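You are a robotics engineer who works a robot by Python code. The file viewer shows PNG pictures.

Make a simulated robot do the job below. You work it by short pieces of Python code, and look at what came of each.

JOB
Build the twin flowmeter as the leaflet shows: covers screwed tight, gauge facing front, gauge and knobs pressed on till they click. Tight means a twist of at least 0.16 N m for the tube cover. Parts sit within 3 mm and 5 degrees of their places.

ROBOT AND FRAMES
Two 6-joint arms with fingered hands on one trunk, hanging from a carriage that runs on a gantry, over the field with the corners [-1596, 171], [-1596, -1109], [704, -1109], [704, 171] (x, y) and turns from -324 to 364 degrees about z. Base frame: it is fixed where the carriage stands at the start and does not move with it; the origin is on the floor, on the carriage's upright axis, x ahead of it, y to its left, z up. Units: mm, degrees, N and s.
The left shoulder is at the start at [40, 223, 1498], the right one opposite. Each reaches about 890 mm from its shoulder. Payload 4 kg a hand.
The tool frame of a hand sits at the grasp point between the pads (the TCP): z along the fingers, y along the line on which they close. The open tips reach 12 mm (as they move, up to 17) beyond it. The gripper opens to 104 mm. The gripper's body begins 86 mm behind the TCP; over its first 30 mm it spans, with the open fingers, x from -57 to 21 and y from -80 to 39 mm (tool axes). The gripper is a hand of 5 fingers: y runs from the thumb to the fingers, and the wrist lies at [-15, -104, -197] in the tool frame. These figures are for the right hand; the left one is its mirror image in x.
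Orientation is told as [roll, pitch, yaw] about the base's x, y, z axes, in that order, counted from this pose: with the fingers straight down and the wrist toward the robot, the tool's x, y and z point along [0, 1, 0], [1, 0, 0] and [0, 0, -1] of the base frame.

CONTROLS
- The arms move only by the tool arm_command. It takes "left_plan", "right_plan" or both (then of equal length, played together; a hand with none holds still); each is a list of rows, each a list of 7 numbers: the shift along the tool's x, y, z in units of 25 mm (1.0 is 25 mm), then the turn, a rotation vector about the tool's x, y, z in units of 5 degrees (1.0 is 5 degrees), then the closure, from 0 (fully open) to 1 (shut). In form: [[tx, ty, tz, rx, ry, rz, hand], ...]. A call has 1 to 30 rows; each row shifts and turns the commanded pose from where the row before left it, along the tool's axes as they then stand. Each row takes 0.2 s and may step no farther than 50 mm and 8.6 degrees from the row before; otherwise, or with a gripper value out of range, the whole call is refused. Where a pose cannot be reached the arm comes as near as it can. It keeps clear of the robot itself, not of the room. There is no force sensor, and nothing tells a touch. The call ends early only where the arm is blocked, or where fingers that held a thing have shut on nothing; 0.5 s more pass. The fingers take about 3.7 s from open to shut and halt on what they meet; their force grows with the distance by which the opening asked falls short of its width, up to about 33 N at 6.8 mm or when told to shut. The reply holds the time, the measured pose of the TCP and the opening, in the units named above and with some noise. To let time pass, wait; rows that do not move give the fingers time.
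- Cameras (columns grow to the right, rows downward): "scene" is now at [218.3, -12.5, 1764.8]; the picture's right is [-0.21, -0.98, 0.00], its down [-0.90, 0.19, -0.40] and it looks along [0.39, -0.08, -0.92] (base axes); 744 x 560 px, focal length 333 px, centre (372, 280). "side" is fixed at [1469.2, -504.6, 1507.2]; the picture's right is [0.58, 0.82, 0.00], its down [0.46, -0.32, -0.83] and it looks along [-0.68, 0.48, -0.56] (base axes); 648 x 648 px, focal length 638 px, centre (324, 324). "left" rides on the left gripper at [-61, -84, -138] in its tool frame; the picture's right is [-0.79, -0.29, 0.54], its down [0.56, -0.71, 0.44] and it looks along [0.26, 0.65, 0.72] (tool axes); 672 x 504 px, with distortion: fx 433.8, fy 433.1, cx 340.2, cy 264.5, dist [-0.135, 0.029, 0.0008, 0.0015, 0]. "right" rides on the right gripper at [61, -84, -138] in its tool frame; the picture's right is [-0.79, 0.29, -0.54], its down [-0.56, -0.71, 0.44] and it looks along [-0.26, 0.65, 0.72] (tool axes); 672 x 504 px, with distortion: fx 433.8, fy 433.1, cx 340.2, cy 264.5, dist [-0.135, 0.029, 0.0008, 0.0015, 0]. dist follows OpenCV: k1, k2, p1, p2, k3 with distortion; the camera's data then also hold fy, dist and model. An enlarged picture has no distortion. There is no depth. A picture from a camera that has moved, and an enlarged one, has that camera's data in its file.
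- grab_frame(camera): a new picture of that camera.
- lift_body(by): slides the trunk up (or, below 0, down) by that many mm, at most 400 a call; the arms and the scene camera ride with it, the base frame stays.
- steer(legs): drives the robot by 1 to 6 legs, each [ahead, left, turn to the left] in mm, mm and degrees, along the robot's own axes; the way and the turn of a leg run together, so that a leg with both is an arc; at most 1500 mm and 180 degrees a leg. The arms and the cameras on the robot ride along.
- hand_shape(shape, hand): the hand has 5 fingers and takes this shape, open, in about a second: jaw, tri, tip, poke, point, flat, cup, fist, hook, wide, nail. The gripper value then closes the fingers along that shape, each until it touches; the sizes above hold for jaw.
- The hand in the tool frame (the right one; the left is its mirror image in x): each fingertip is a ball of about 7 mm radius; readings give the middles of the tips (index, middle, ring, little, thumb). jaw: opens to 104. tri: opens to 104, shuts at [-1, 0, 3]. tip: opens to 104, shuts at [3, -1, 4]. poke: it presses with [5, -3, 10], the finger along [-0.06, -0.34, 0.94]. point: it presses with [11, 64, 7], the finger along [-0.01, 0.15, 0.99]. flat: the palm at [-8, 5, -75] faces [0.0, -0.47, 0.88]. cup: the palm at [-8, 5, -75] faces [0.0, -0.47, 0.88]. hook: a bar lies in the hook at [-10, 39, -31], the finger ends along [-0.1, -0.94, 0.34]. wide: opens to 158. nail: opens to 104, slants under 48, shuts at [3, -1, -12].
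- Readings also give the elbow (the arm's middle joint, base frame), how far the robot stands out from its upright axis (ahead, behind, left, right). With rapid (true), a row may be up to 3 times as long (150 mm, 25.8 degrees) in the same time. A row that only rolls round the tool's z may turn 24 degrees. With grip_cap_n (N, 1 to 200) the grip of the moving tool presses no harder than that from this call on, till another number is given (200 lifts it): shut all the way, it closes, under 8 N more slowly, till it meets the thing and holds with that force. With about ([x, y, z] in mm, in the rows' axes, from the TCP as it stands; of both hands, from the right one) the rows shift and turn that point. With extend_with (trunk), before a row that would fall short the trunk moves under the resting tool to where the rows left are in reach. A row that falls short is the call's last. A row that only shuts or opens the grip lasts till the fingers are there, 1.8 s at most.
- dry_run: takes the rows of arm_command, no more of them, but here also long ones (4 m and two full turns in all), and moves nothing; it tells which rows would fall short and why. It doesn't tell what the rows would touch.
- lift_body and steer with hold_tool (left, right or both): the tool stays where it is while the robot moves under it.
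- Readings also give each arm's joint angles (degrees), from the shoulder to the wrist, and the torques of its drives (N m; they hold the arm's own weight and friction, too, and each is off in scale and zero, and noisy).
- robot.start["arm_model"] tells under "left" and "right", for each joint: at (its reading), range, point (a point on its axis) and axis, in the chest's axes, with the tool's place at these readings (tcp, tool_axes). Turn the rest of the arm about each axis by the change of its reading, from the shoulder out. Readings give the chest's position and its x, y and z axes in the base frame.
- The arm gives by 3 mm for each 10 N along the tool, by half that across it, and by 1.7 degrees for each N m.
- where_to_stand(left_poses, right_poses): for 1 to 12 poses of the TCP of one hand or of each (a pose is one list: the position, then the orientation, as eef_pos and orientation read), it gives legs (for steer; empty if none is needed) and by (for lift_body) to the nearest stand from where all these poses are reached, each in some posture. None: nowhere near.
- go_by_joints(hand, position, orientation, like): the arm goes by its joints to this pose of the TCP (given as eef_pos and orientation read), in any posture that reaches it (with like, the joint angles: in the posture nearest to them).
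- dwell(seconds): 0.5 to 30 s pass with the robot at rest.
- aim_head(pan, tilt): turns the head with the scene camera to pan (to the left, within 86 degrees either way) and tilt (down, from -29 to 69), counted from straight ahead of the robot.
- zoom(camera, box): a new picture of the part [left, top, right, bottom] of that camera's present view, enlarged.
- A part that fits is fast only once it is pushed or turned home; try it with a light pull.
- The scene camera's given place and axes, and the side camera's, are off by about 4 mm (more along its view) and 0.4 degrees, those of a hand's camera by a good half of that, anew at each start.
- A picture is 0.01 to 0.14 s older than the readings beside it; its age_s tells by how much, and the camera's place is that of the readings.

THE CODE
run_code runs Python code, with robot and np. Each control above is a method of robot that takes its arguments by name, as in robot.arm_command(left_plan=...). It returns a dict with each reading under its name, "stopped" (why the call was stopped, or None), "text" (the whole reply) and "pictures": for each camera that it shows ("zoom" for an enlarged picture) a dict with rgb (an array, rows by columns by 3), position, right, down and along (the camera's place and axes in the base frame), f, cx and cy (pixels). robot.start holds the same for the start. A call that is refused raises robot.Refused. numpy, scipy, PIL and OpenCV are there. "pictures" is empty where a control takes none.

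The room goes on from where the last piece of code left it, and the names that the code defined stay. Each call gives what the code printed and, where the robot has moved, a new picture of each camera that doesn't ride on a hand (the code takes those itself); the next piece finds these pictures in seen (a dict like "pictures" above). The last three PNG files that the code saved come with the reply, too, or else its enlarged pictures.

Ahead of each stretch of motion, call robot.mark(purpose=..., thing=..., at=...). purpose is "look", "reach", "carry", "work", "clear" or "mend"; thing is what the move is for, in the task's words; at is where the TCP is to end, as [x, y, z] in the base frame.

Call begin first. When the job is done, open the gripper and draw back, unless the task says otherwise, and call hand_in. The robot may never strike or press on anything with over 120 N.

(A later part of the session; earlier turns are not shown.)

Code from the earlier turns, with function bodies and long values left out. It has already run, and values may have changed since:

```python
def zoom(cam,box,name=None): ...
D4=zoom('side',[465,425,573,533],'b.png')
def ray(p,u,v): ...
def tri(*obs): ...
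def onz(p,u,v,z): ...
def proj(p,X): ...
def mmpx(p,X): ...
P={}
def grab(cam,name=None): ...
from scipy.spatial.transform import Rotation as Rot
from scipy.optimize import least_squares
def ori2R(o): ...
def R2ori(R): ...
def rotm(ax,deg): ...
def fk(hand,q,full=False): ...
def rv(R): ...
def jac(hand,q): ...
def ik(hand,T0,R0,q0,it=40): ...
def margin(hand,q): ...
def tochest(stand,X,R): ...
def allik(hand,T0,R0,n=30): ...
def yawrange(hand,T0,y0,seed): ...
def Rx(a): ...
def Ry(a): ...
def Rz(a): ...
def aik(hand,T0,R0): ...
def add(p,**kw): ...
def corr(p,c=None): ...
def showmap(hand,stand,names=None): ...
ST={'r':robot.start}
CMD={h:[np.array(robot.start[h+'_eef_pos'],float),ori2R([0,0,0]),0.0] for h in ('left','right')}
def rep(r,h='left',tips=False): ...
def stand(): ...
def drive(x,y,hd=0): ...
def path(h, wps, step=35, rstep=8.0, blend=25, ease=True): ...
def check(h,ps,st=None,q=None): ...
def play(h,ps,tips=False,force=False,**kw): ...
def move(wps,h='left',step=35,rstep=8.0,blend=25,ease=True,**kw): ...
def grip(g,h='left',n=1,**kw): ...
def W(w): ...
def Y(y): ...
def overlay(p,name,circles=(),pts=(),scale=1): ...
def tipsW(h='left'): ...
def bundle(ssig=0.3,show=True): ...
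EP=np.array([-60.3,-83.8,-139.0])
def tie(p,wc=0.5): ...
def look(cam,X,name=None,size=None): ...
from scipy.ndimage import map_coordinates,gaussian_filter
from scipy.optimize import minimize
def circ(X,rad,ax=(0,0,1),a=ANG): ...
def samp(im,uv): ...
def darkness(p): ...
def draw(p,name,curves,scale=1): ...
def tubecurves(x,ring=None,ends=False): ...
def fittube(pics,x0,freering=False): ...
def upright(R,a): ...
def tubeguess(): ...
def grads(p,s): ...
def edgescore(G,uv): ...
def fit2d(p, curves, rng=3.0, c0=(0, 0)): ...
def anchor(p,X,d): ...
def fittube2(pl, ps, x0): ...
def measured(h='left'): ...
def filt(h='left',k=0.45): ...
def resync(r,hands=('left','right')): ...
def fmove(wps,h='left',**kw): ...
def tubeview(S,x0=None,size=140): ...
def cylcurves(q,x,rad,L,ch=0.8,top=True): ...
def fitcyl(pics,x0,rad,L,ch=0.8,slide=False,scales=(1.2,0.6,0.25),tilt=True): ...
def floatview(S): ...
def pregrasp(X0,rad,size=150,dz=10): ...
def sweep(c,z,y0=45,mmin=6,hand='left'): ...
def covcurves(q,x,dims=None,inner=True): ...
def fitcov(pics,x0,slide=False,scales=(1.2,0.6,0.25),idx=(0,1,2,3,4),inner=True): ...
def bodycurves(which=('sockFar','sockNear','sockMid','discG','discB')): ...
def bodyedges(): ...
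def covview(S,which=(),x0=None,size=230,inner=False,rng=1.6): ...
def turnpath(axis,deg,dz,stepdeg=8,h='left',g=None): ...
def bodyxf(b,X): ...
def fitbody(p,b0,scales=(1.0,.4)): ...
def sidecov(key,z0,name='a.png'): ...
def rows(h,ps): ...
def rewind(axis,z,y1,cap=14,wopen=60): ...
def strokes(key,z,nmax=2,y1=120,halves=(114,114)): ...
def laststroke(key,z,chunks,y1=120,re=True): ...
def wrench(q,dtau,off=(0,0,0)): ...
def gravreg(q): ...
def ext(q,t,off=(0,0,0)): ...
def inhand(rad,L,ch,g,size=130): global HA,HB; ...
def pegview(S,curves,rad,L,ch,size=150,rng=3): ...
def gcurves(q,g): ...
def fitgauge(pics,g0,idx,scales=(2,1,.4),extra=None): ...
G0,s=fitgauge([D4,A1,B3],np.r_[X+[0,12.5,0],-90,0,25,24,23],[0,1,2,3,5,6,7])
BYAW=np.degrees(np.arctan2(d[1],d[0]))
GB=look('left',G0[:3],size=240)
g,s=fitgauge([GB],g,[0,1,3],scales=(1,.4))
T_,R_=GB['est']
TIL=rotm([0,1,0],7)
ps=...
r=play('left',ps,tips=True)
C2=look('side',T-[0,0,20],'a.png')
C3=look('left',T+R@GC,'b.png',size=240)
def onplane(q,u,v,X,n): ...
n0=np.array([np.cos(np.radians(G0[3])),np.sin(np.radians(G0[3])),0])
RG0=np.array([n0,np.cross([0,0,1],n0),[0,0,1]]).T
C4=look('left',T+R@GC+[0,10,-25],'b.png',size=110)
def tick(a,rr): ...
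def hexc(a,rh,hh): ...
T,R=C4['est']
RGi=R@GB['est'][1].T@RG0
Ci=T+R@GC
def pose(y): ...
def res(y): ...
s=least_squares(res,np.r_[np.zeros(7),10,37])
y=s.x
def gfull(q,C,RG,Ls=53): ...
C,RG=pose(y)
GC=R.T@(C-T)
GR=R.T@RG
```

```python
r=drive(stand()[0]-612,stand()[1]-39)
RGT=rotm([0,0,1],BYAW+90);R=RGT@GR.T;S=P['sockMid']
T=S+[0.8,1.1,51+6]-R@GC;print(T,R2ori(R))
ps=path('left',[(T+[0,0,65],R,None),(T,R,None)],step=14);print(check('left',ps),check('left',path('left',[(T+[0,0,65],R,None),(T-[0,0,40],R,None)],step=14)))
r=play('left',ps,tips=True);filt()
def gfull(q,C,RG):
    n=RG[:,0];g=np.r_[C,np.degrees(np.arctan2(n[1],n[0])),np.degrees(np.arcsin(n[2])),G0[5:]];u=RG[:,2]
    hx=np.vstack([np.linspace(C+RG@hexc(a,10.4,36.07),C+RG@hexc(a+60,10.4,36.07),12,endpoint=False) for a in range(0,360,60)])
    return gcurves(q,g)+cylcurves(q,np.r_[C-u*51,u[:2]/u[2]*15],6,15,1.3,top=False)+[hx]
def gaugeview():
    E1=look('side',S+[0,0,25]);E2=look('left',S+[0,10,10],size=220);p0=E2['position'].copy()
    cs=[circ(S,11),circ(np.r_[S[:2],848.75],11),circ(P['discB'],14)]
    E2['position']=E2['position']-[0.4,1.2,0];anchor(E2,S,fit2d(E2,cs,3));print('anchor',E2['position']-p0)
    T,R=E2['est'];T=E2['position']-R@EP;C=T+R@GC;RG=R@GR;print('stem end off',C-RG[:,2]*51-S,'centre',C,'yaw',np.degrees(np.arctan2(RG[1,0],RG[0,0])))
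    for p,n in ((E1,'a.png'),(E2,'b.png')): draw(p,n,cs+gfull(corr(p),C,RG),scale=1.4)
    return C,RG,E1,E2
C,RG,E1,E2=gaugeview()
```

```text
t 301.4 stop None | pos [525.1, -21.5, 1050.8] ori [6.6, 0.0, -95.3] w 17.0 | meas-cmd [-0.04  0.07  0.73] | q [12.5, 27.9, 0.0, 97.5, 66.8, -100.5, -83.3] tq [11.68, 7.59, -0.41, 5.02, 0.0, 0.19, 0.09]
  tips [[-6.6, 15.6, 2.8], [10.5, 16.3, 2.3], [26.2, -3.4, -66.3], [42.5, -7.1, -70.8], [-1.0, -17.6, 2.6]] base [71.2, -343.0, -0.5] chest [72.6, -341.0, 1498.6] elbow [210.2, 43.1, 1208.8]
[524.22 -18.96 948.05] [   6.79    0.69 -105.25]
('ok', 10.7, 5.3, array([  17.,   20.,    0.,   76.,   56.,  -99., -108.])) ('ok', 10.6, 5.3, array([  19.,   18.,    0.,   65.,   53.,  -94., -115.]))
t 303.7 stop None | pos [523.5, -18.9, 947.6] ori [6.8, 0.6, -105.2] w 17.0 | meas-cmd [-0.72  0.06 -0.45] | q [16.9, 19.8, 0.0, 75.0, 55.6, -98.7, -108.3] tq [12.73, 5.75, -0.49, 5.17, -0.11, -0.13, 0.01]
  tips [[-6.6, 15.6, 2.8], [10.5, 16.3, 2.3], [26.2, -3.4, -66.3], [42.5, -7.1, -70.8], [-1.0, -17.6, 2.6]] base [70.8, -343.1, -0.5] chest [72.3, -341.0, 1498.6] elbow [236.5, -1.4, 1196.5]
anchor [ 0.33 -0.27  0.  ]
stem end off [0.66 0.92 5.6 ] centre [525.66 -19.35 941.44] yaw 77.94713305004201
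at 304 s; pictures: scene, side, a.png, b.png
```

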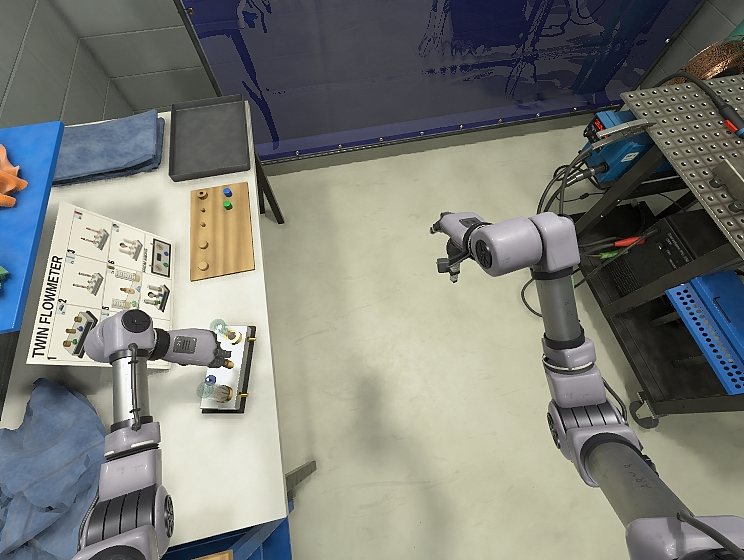

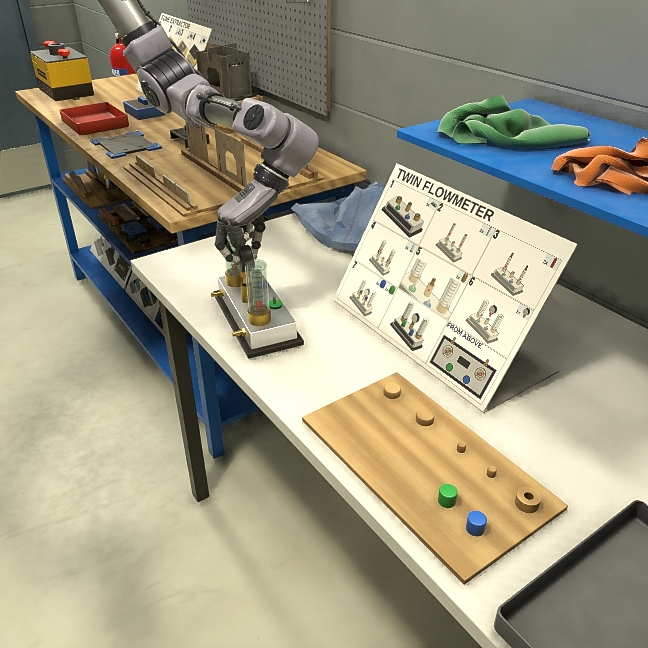

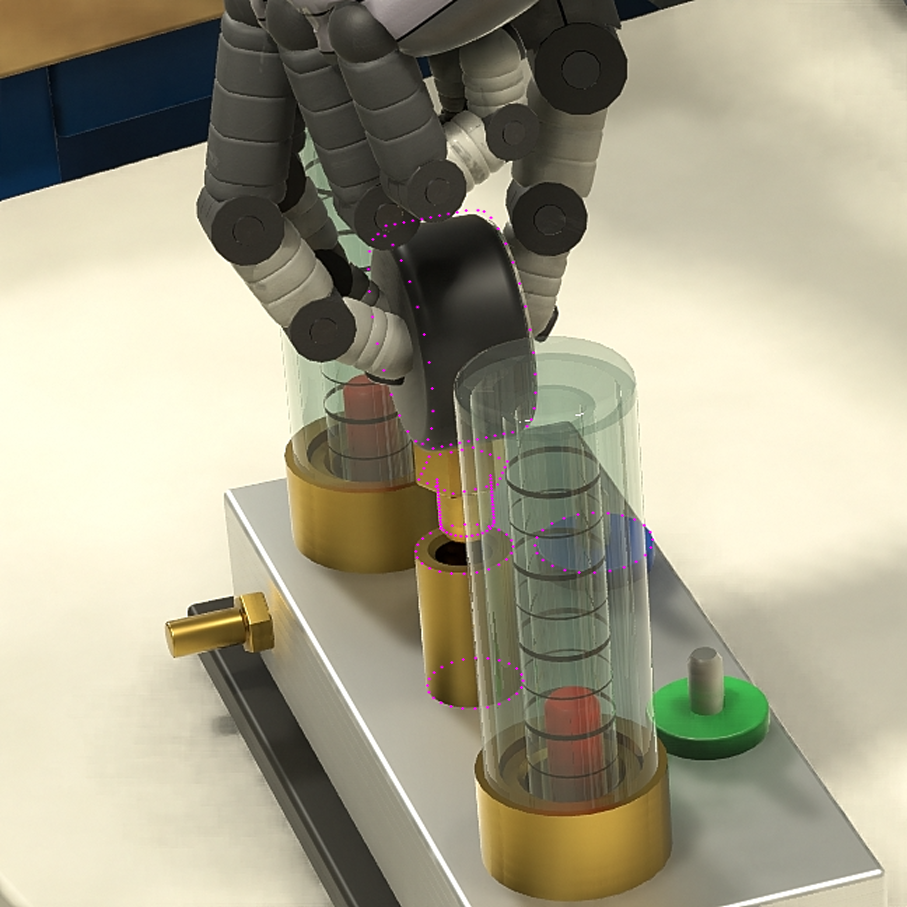

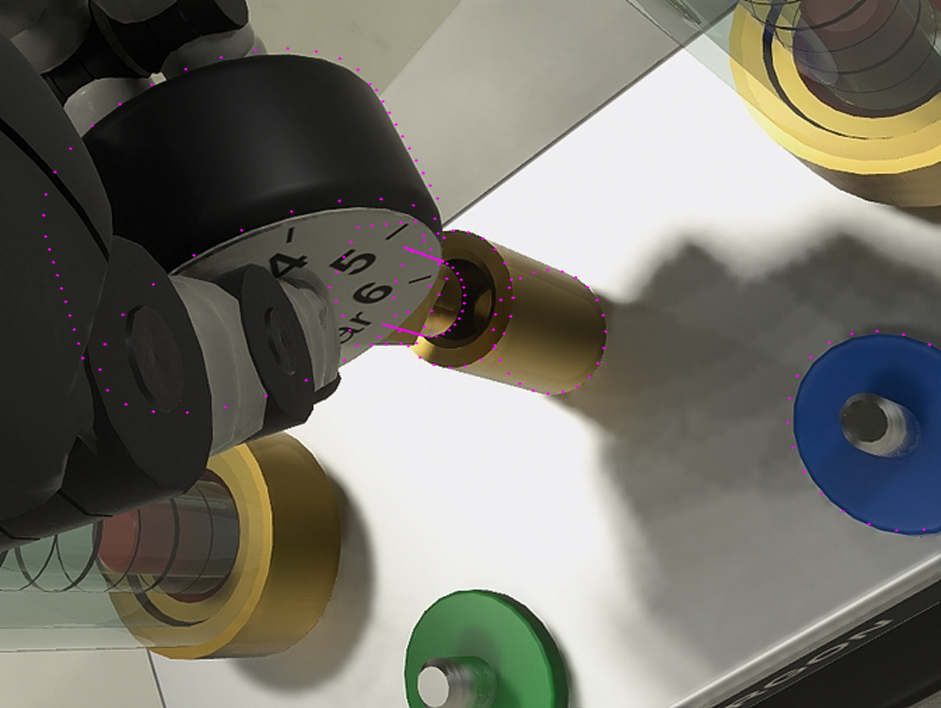

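```python
def fitg6(pics,C,RG,scales=(.8,.4,.2),stem=True,idx=range(6)):
    qs=[corr(p) for p in pics];y=np.zeros(6);idx=list(idx);Ds=[darkness(p) if p['cam']=='left' else None for p in pics]
    TK=np.vstack([np.linspace(tick(a,19.1),tick(a,22),6) for a in (45,90,135)])
    for s in scales:
        Gs=[grads(p,max(s/mmpx(q,C),1)) for p,q in zip(pics,qs)];Is=[None if D is None else gaussian_filter(D,s/mmpx(q,C)) for D,q in zip(Ds,qs)]
        def f(yy):
            z=y.copy();z[idx]=yy;C2_=C+z[:3];R2=Rot.from_rotvec(np.radians(z[3:])).as_matrix()@RG;t=0
            for q,G,I in zip(qs,Gs,Is):
                cs=gfull(q,C2_,R2);cs=cs[:4]+(cs[4:7] if stem else [])
                if (q['position']-C2_)@R2[:,0]<0: cs=cs[:3]+cs[4:]
                t+=sum(edgescore(G,proj(q,c))*len(c)/45 for c in cs)
                if I is not None: t+=40*np.sqrt(samp(I,proj(q,C2_+TK@R2.T)).mean()*s/.3+1e-6)
            return -t
        y[idx]=minimize(f,y[idx],method='Nelder-Mead',options=dict(initial_simplex=np.vstack([y[idx],y[idx]+np.eye(len(idx))*s*1.5]),xatol=.02,fatol=1e-4,maxiter=1000)).x
    return C+y[:3],Rot.from_rotvec(np.radians(y[3:])).as_matrix()@RG
C,RG=fitg6([E1,E2],C,RG)
print('stem end off',C-RG[:,2]*51-S,'centre',C,'yaw',np.degrees(np.arctan2(RG[1,0],RG[0,0])),'up',np.degrees(RG[:2,2]))
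for p,n in ((E1,'a.png'),(E2,'b.png')): draw(p,n,[circ(S,11)]+gfull(corr(p),C,RG),scale=1.4)
E3=look('scene',S+[0,0,30],'c.png')
```

```text
stem end off [1.14 0.28 4.88] centre [526.39 -19.9  940.72] yaw 75.67488119740634 up [0.28 0.16]
at 304 s; pictures: a.png, b.png, c.png
```

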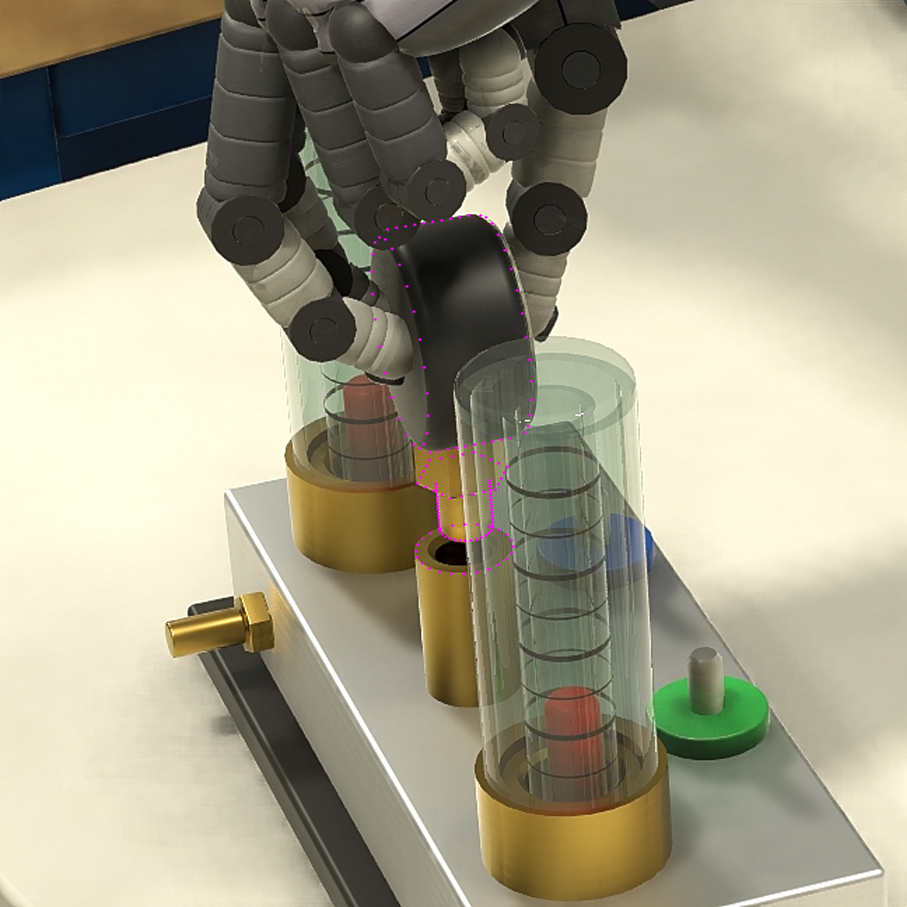

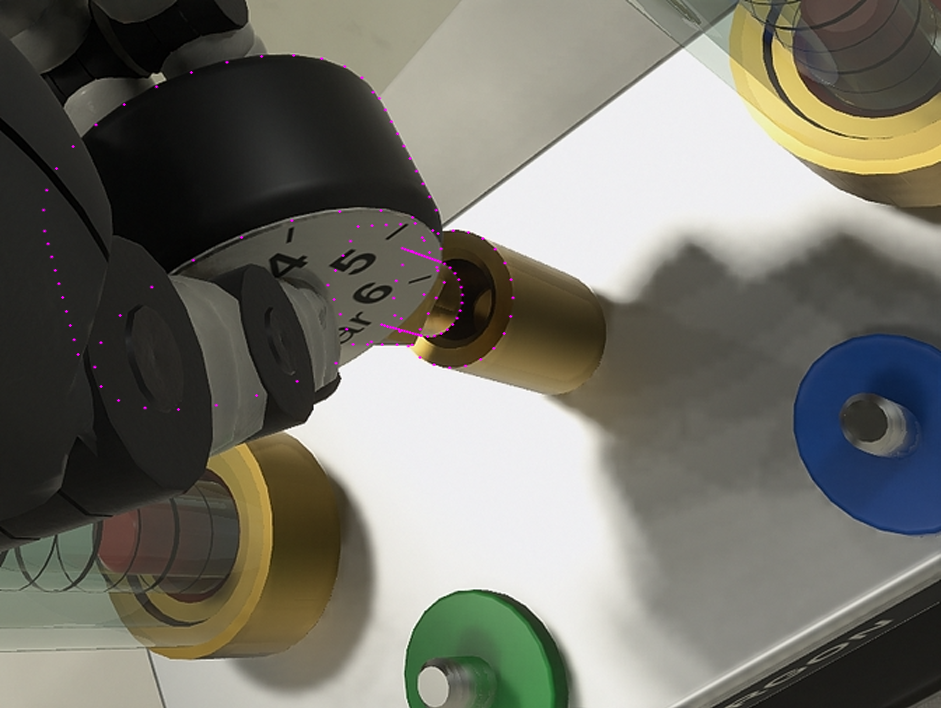

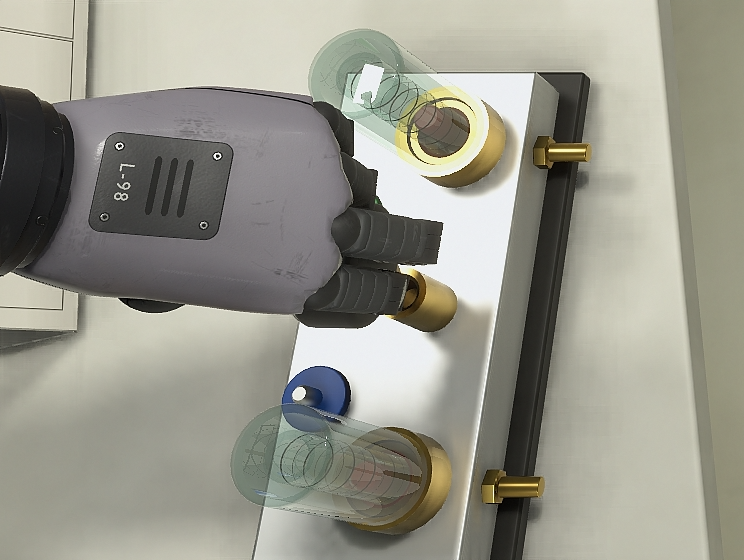

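```python
Te,Re=E2['est'];Te=E2['position']-Re@EP;GC=Re.T@(C-Te);GR=Re.T@RG
T,R,_=CMD['left'];Cc=T+R@GC;R=rotm([0,0,1],2.2)@R;T=Cc+[-1.15,-0.3,0]-R@GC
r=move([(T-[0,0,2],R,None),(T-[0,0,15.5],R,None)],step=3,rstep=1.5,blend=1,tips=True)
def gview2(stem=False):
    C,RG,E1,E2=gaugeview();C,RG=fitg6([E1,E2],C,RG,stem=stem);r=ST['r']
    print('FIT stem end off',C-RG[:,2]*51-S,'centre',C,'yaw',np.degrees(np.arctan2(RG[1,0],RG[0,0])),'up',np.degrees(RG[:2,2]),'force',ext(r['left_joint angles'],r['left_joint torques'],(0,0,-40)))
    for p,n in ((E1,'a.png'),(E2,'b.png')): draw(p,n,[circ(S,11)]+gfull(corr(p),C,RG)[:4],scale=1.4)
    return C,RG,E1,E2
C,RG,E1,E2=gview2()
```

```text
t 305.6 stop None | pos [523.0, -19.3, 931.8] ori [6.7, 0.6, -103.0] w 17.0 | meas-cmd [ 0.17 -0.18 -0.41] | q [16.5, 19.3, 0.0, 72.7, 55.1, -95.6, -108.6] tq [13.01, 6.59, -0.49, 5.23, -0.2, -0.23, 0.08]
  tips [[-6.6, 15.6, 2.8], [10.5, 16.3, 2.3], [26.2, -3.4, -66.3], [42.5, -7.1, -70.8], [-1.0, -17.6, 2.6]] base [70.8, -343.1, -0.5] chest [72.4, -341.1, 1498.6] elbow [237.1, -5.7, 1196.4]
anchor [-1.29  0.28  0.  ]
stem end off [ -1.33   0.53 -10.77] centre [523.95 -19.65 925.06] yaw 77.87561237213887
FIT stem end off [ -0.58   1.4  -11.31] centre [524.18 -19.67 924.51] yaw 78.35603379079836 up [-0.26 -0.83] force [ 1.71  0.5   0.13 -0.01 -0.   -0.18]
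at 306 s; pictures: scene, side, a.png, b.png
```

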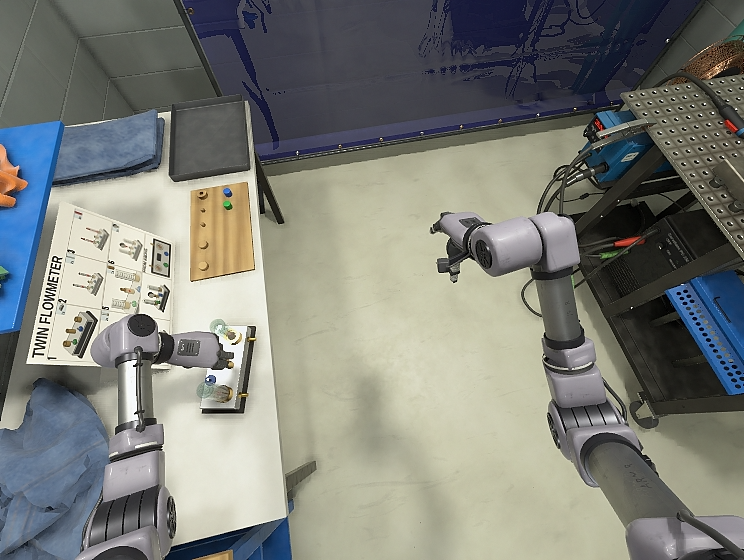

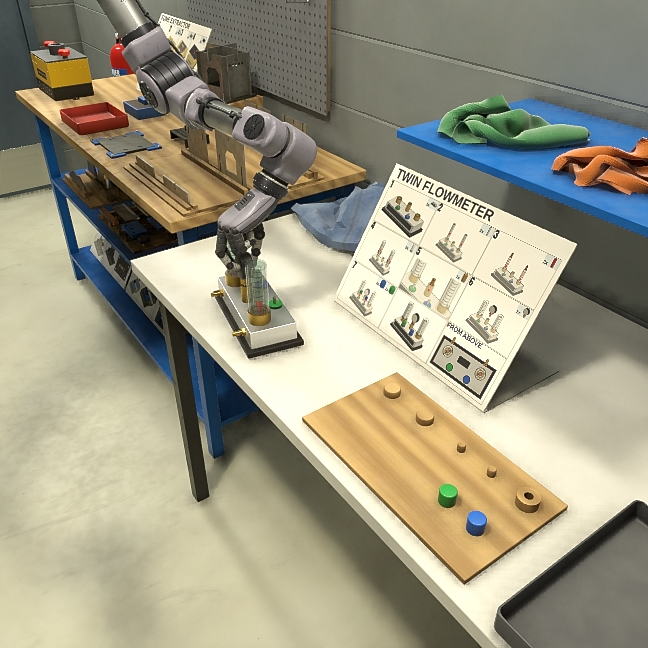

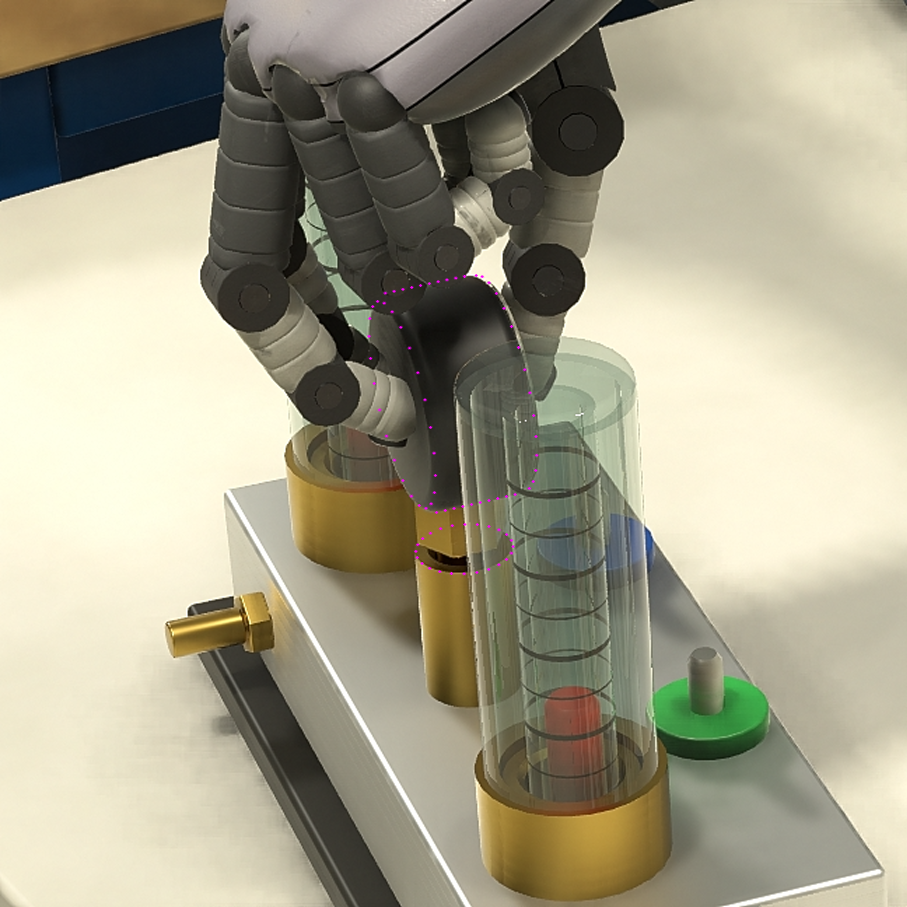

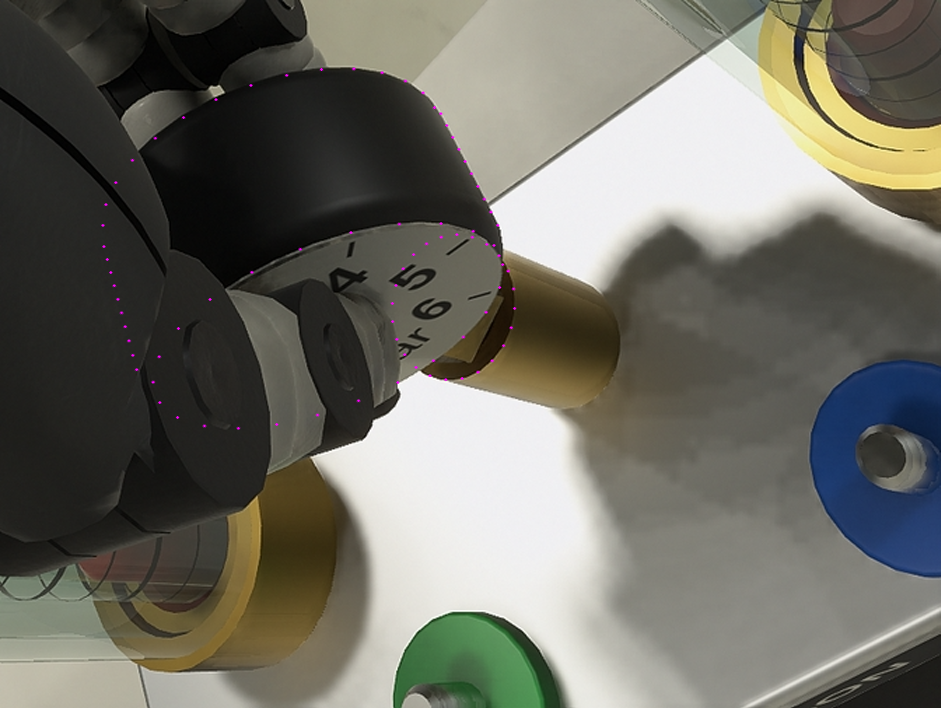

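```python
robot.mark(purpose='work',thing='gauge',at=[523,-19,927])
T=CMD['left'][0]
r=move([(T+[0.5,-0.3,-11],None,None)],step=2.5,tips=True)
C,RG,E1,E2=gview2()
```

```text
t 307.2 stop None | pos [524.5, -20.1, 927.3] ori [6.7, 0.6, -103.1] w 18.6 | meas-cmd [ 1.17 -0.68  6.09] | q [17.1, 18.9, 0.0, 71.2, 54.6, -95.3, -109.5] tq [9.65, 3.87, -0.24, 1.74, -0.98, 1.99, -0.29]
  tips [[-7.5, 17.5, 3.3], [10.5, 16.3, 2.3], [26.2, -3.4, -66.3], [42.5, -7.1, -70.8], [-0.5, -16.8, 1.8]] base [70.8, -343.1, -0.5] chest [72.2, -340.5, 1498.7] elbow [238.7, -8.4, 1194.7]
anchor [-1.01  0.99  0.  ]
stem end off [  0.48   0.32 -15.47] centre [525.81 -19.84 920.36] yaw 77.79487685842439
FIT stem end off [  0.08   0.99 -13.55] centre [524.94 -19.92 922.28] yaw 78.50915483737256 up [-0.15 -0.66] force [  8.56   0.26 -19.81   0.01   0.     0.  ]
at 307 s; pictures: scene, side, a.png, b.png
```

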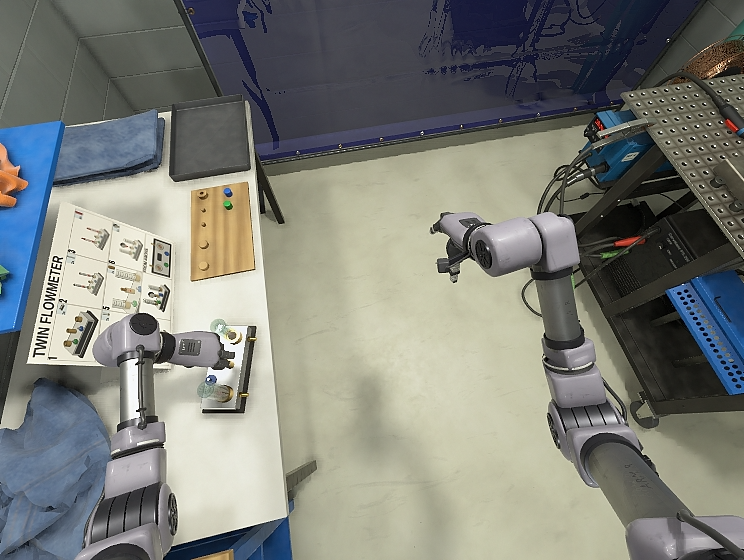

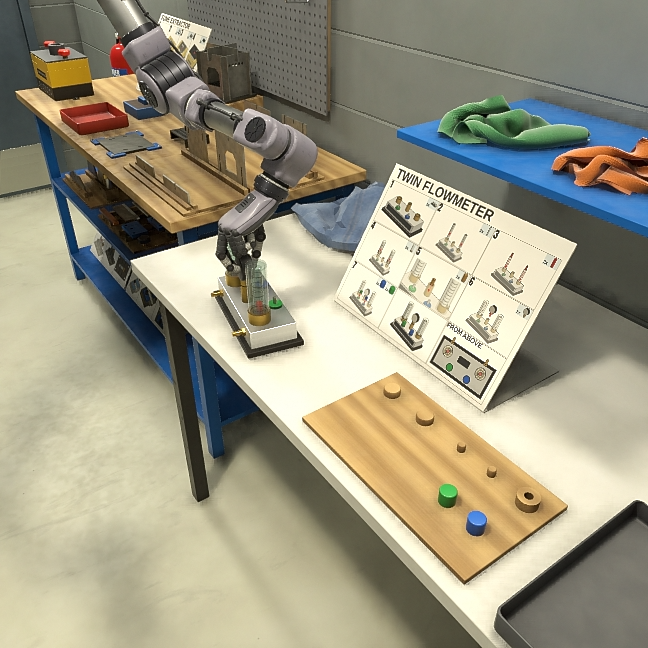

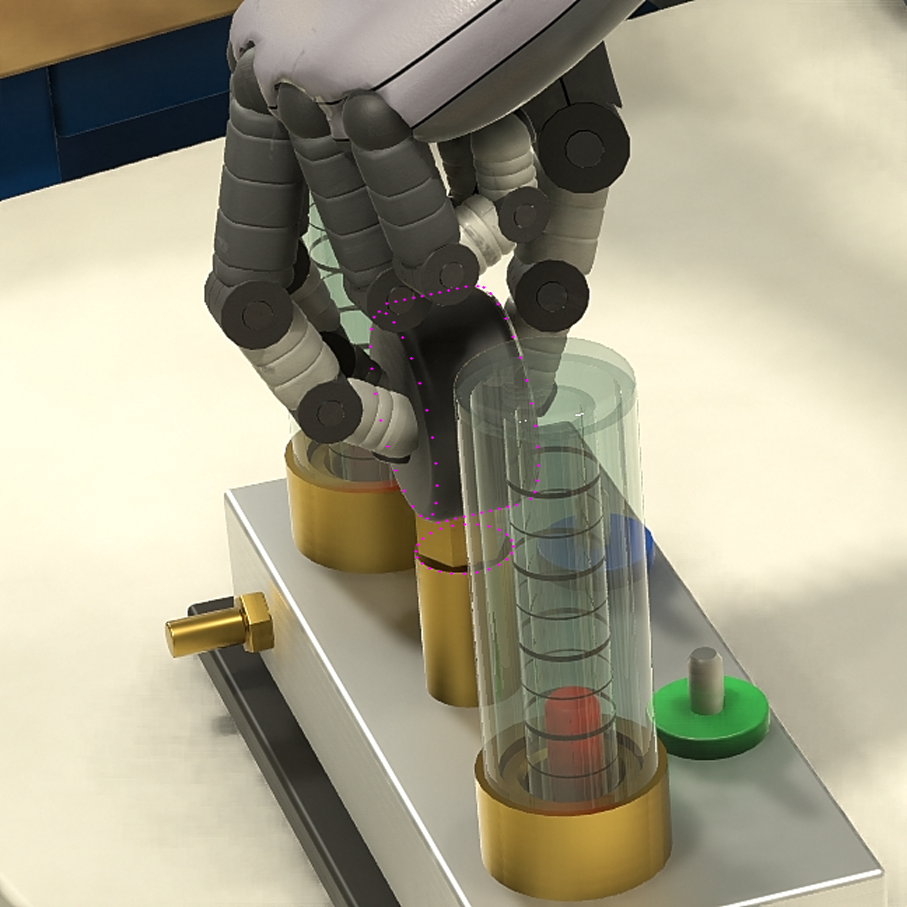

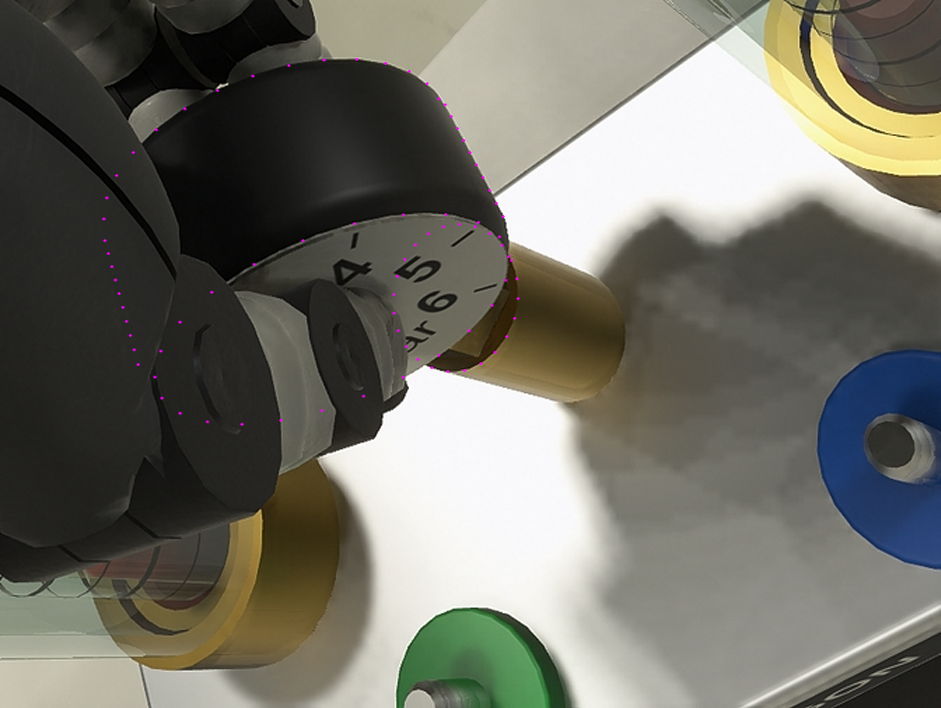

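```python
T=CMD['left'][0]
r=move([(T+[-1.2,0,-5.5],None,None)],step=2.5,tips=True,grip_cap_n=33)
Te,Re=E2['est'];Te=E2['position']-Re@EP;GC=Re.T@(C-Te);GR=Re.T@RG
C,RG,E1,E2=gview2()
```

```text
t 308.1 stop None | pos [524.0, -20.0, 926.8] ori [6.9, 0.5, -103.1] w 18.2 | meas-cmd [ 1.87 -0.58 11.09] | q [16.8, 19.1, 0.0, 71.4, 54.9, -95.1, -109.7] tq [5.26, 5.2, -0.7, 0.01, -1.42, 1.64, -0.27]
  tips [[-7.5, 17.5, 3.3], [9.6, 17.0, 2.5], [26.2, -3.4, -66.3], [42.5, -7.1, -70.8], [-0.2, -15.0, 2.3]] base [70.8, -343.1, -0.5] chest [72.3, -339.9, 1497.9] elbow [240.4, -8.5, 1197.7]
anchor [-0.58  1.38  0.  ]
stem end off [  0.18   1.35 -14.05] centre [524.89 -19.44 921.79] yaw 78.5093931179541
FIT stem end off [  0.14   0.96 -13.4 ] centre [524.94 -19.87 922.43] yaw 78.35954361941285 up [-0.22 -0.58] force [  6.73   1.31 -24.52  -0.02  -0.02  -0.07]
at 308 s; pictures: scene, side, a.png, b.png
```

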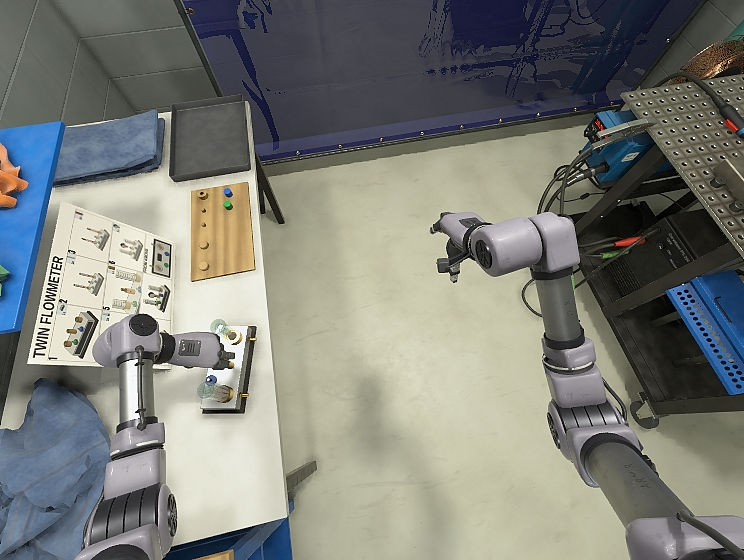

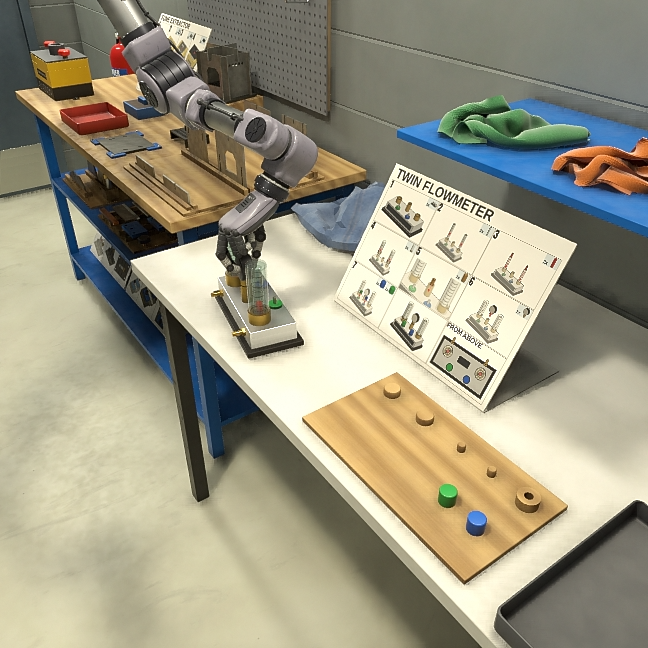

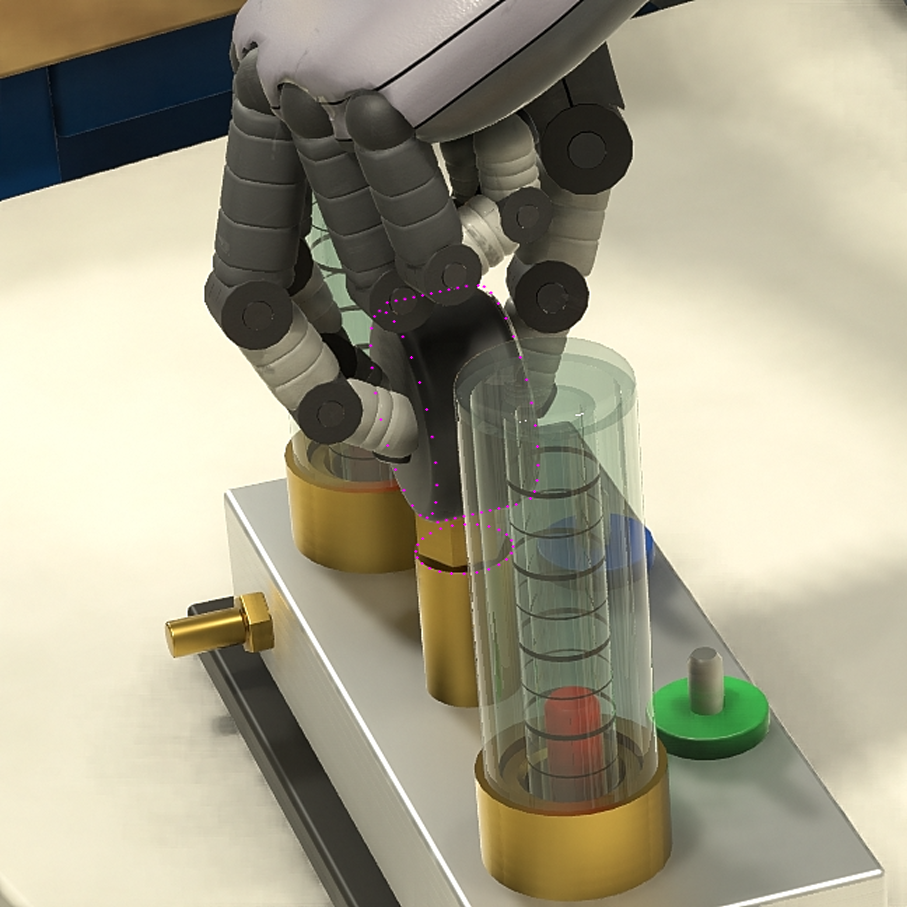

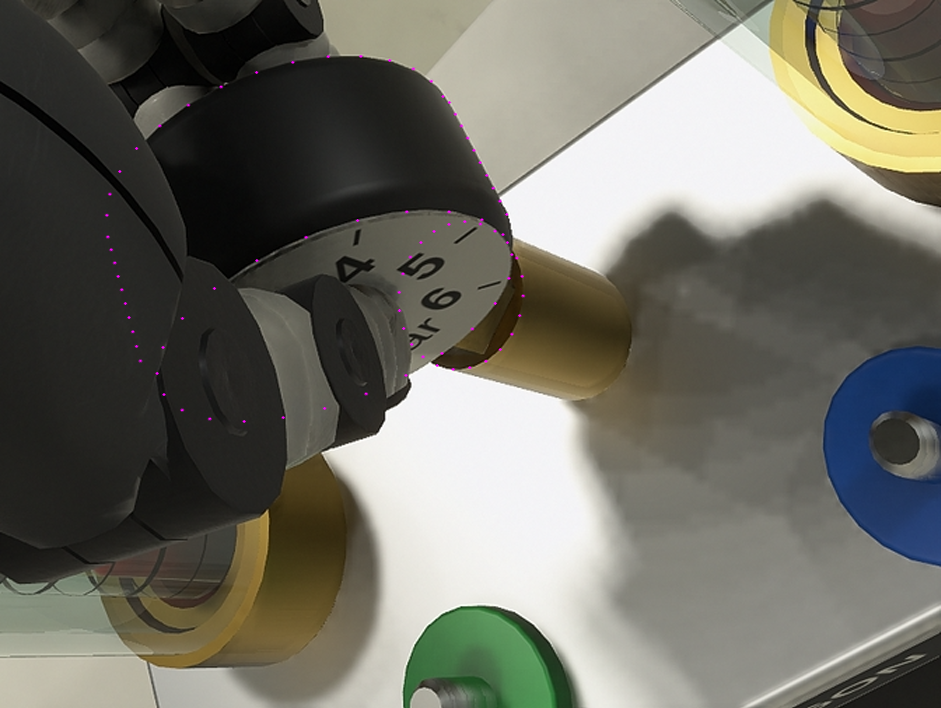

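```python
EG0=E1
T=CMD['left'][0]
r=move([(T+[0,0,7.5],None,None)],step=2.5,tips=True)
Te,Re=E2['est'];Te=E2['position']-Re@EP;GC=Re.T@(C-Te)+[0,0,1];GR=Re.T@RG
C,RG,E1,E2=gview2()
```

```text
t 309.2 stop None | pos [522.5, -18.9, 927.9] ori [6.7, 0.7, -103.1] w 17.5 | meas-cmd [0.37 0.52 4.69] | q [16.7, 19.2, 0.0, 71.8, 55.0, -95.2, -109.2] tq [9.99, 4.66, -0.67, 2.81, -0.54, 0.28, -0.07]
  tips [[-6.9, 16.5, 3.5], [9.5, 15.5, 2.9], [26.2, -3.4, -66.3], [42.5, -7.1, -70.8], [0.1, -16.1, 1.6]] base [70.9, -343.1, -0.5] chest [72.2, -340.2, 1497.6] elbow [240.4, -8.5, 1197.7]
anchor [0.48 0.14 0.  ]
stem end off [ -0.33   1.03 -13.3 ] centre [524.61 -20.01 922.53] yaw 78.35921670080461
FIT stem end off [ -0.05   1.07 -13.41] centre [524.91 -19.96 922.42] yaw 78.35966168635889 up [-0.04 -0.8 ] force [  3.1   -0.23 -10.38   0.01   0.    -0.21]
at 309 s; pictures: scene, side, a.png, b.png
```

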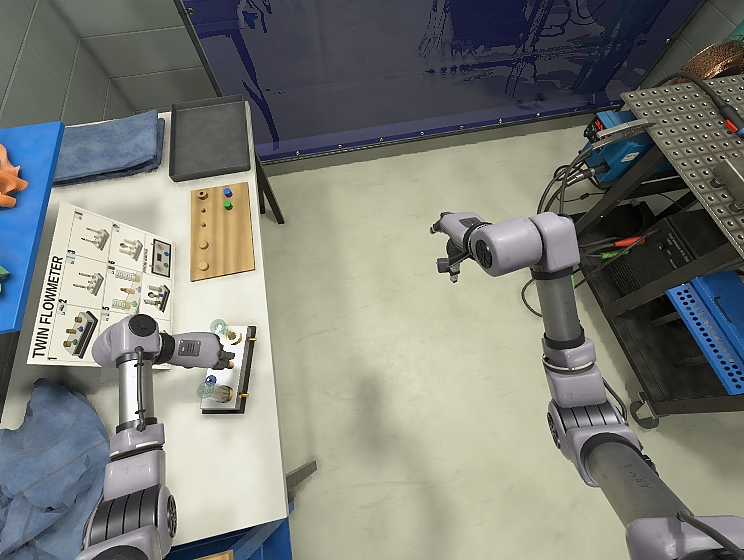

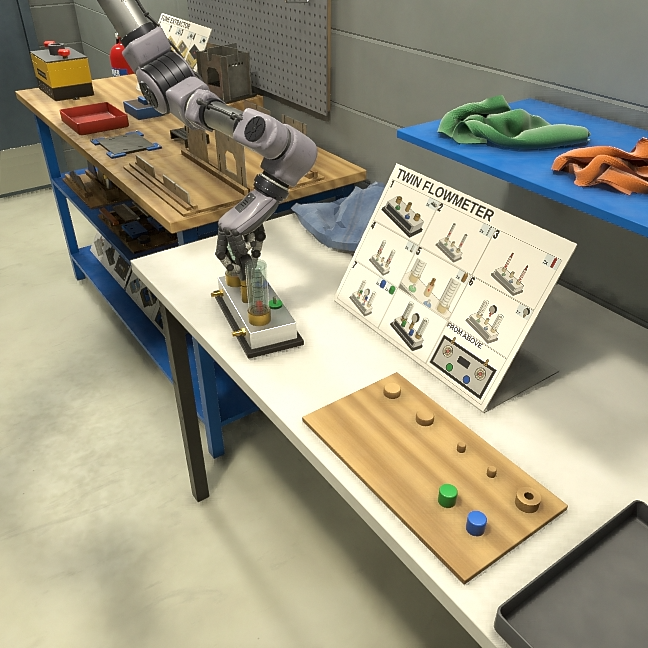

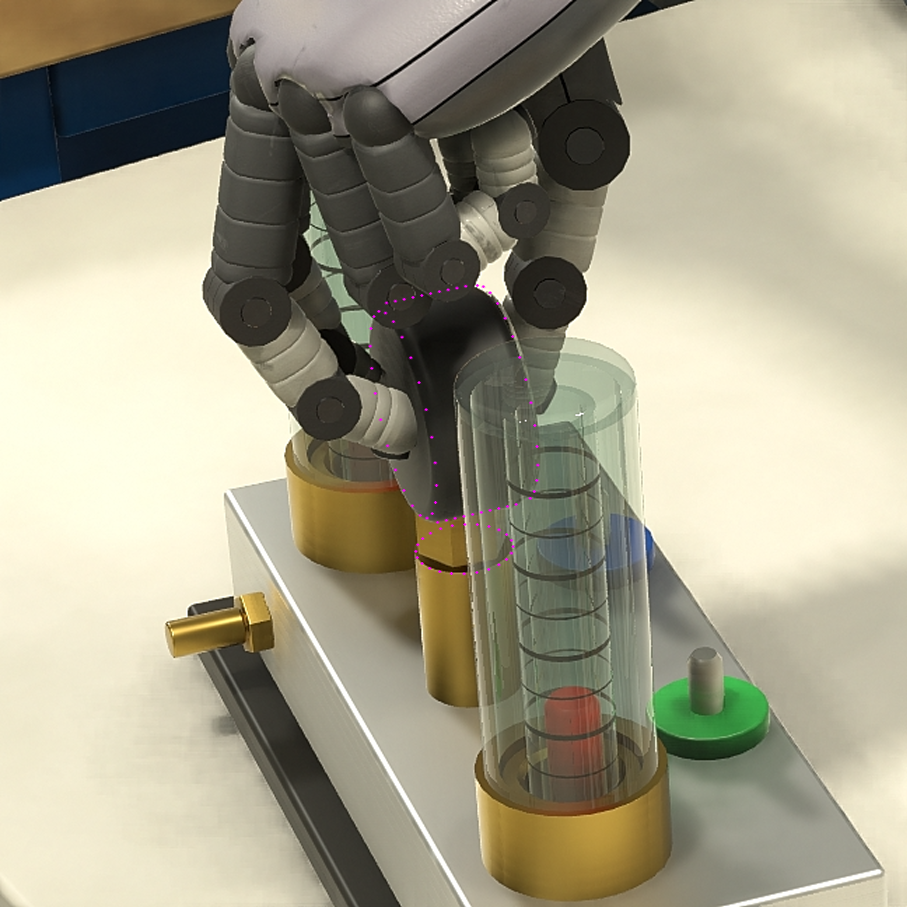

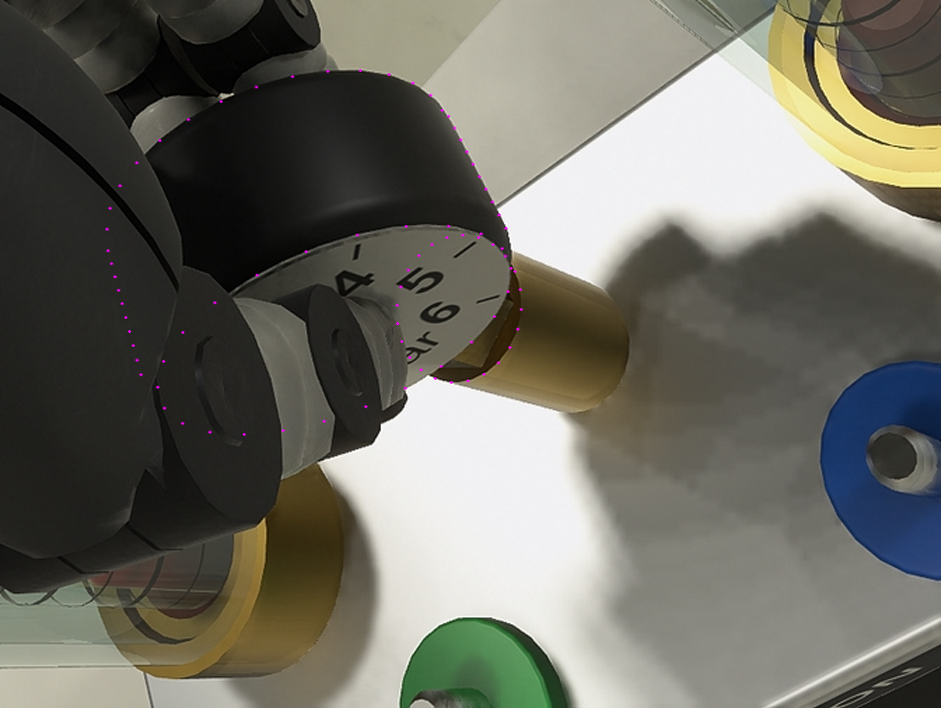

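```python
T=CMD['left'][0]
r=move([(T+[0,0,9],None,None)],step=2.5,tips=True)
C,RG,E1,E2=gview2()
```

```text
t 310.6 stop None | pos [521.7, -20.9, 931.8] ori [6.6, 0.8, -103.1] w 16.2 | meas-cmd [-0.43 -1.48 -0.41] | q [16.3, 19.2, 0.0, 73.2, 55.0, -95.7, -108.3] tq [13.26, 5.55, -0.57, 4.85, 0.04, -0.29, 0.06]
  tips [[-6.9, 16.5, 3.5], [9.6, 16.7, 3.0], [26.2, -3.4, -66.3], [42.5, -7.1, -70.8], [0.7, -15.7, 1.6]] base [70.8, -343.1, -0.5] chest [71.3, -340.9, 1496.9] elbow [233.6, -8.0, 1194.0]
anchor [-0.35  0.06  0.  ]
stem end off [-1.75 -0.27 -9.2 ] centre [523.18 -21.35 926.63] yaw 78.39069479203636
FIT stem end off [  0.17   0.96 -10.12] centre [524.08 -21.4  925.66] yaw 76.88382150757941 up [-1.21 -2.29] force [ 1.61 -0.58 -0.68 -0.    0.01 -0.22]
at 311 s; pictures: scene, side, a.png, b.png
```

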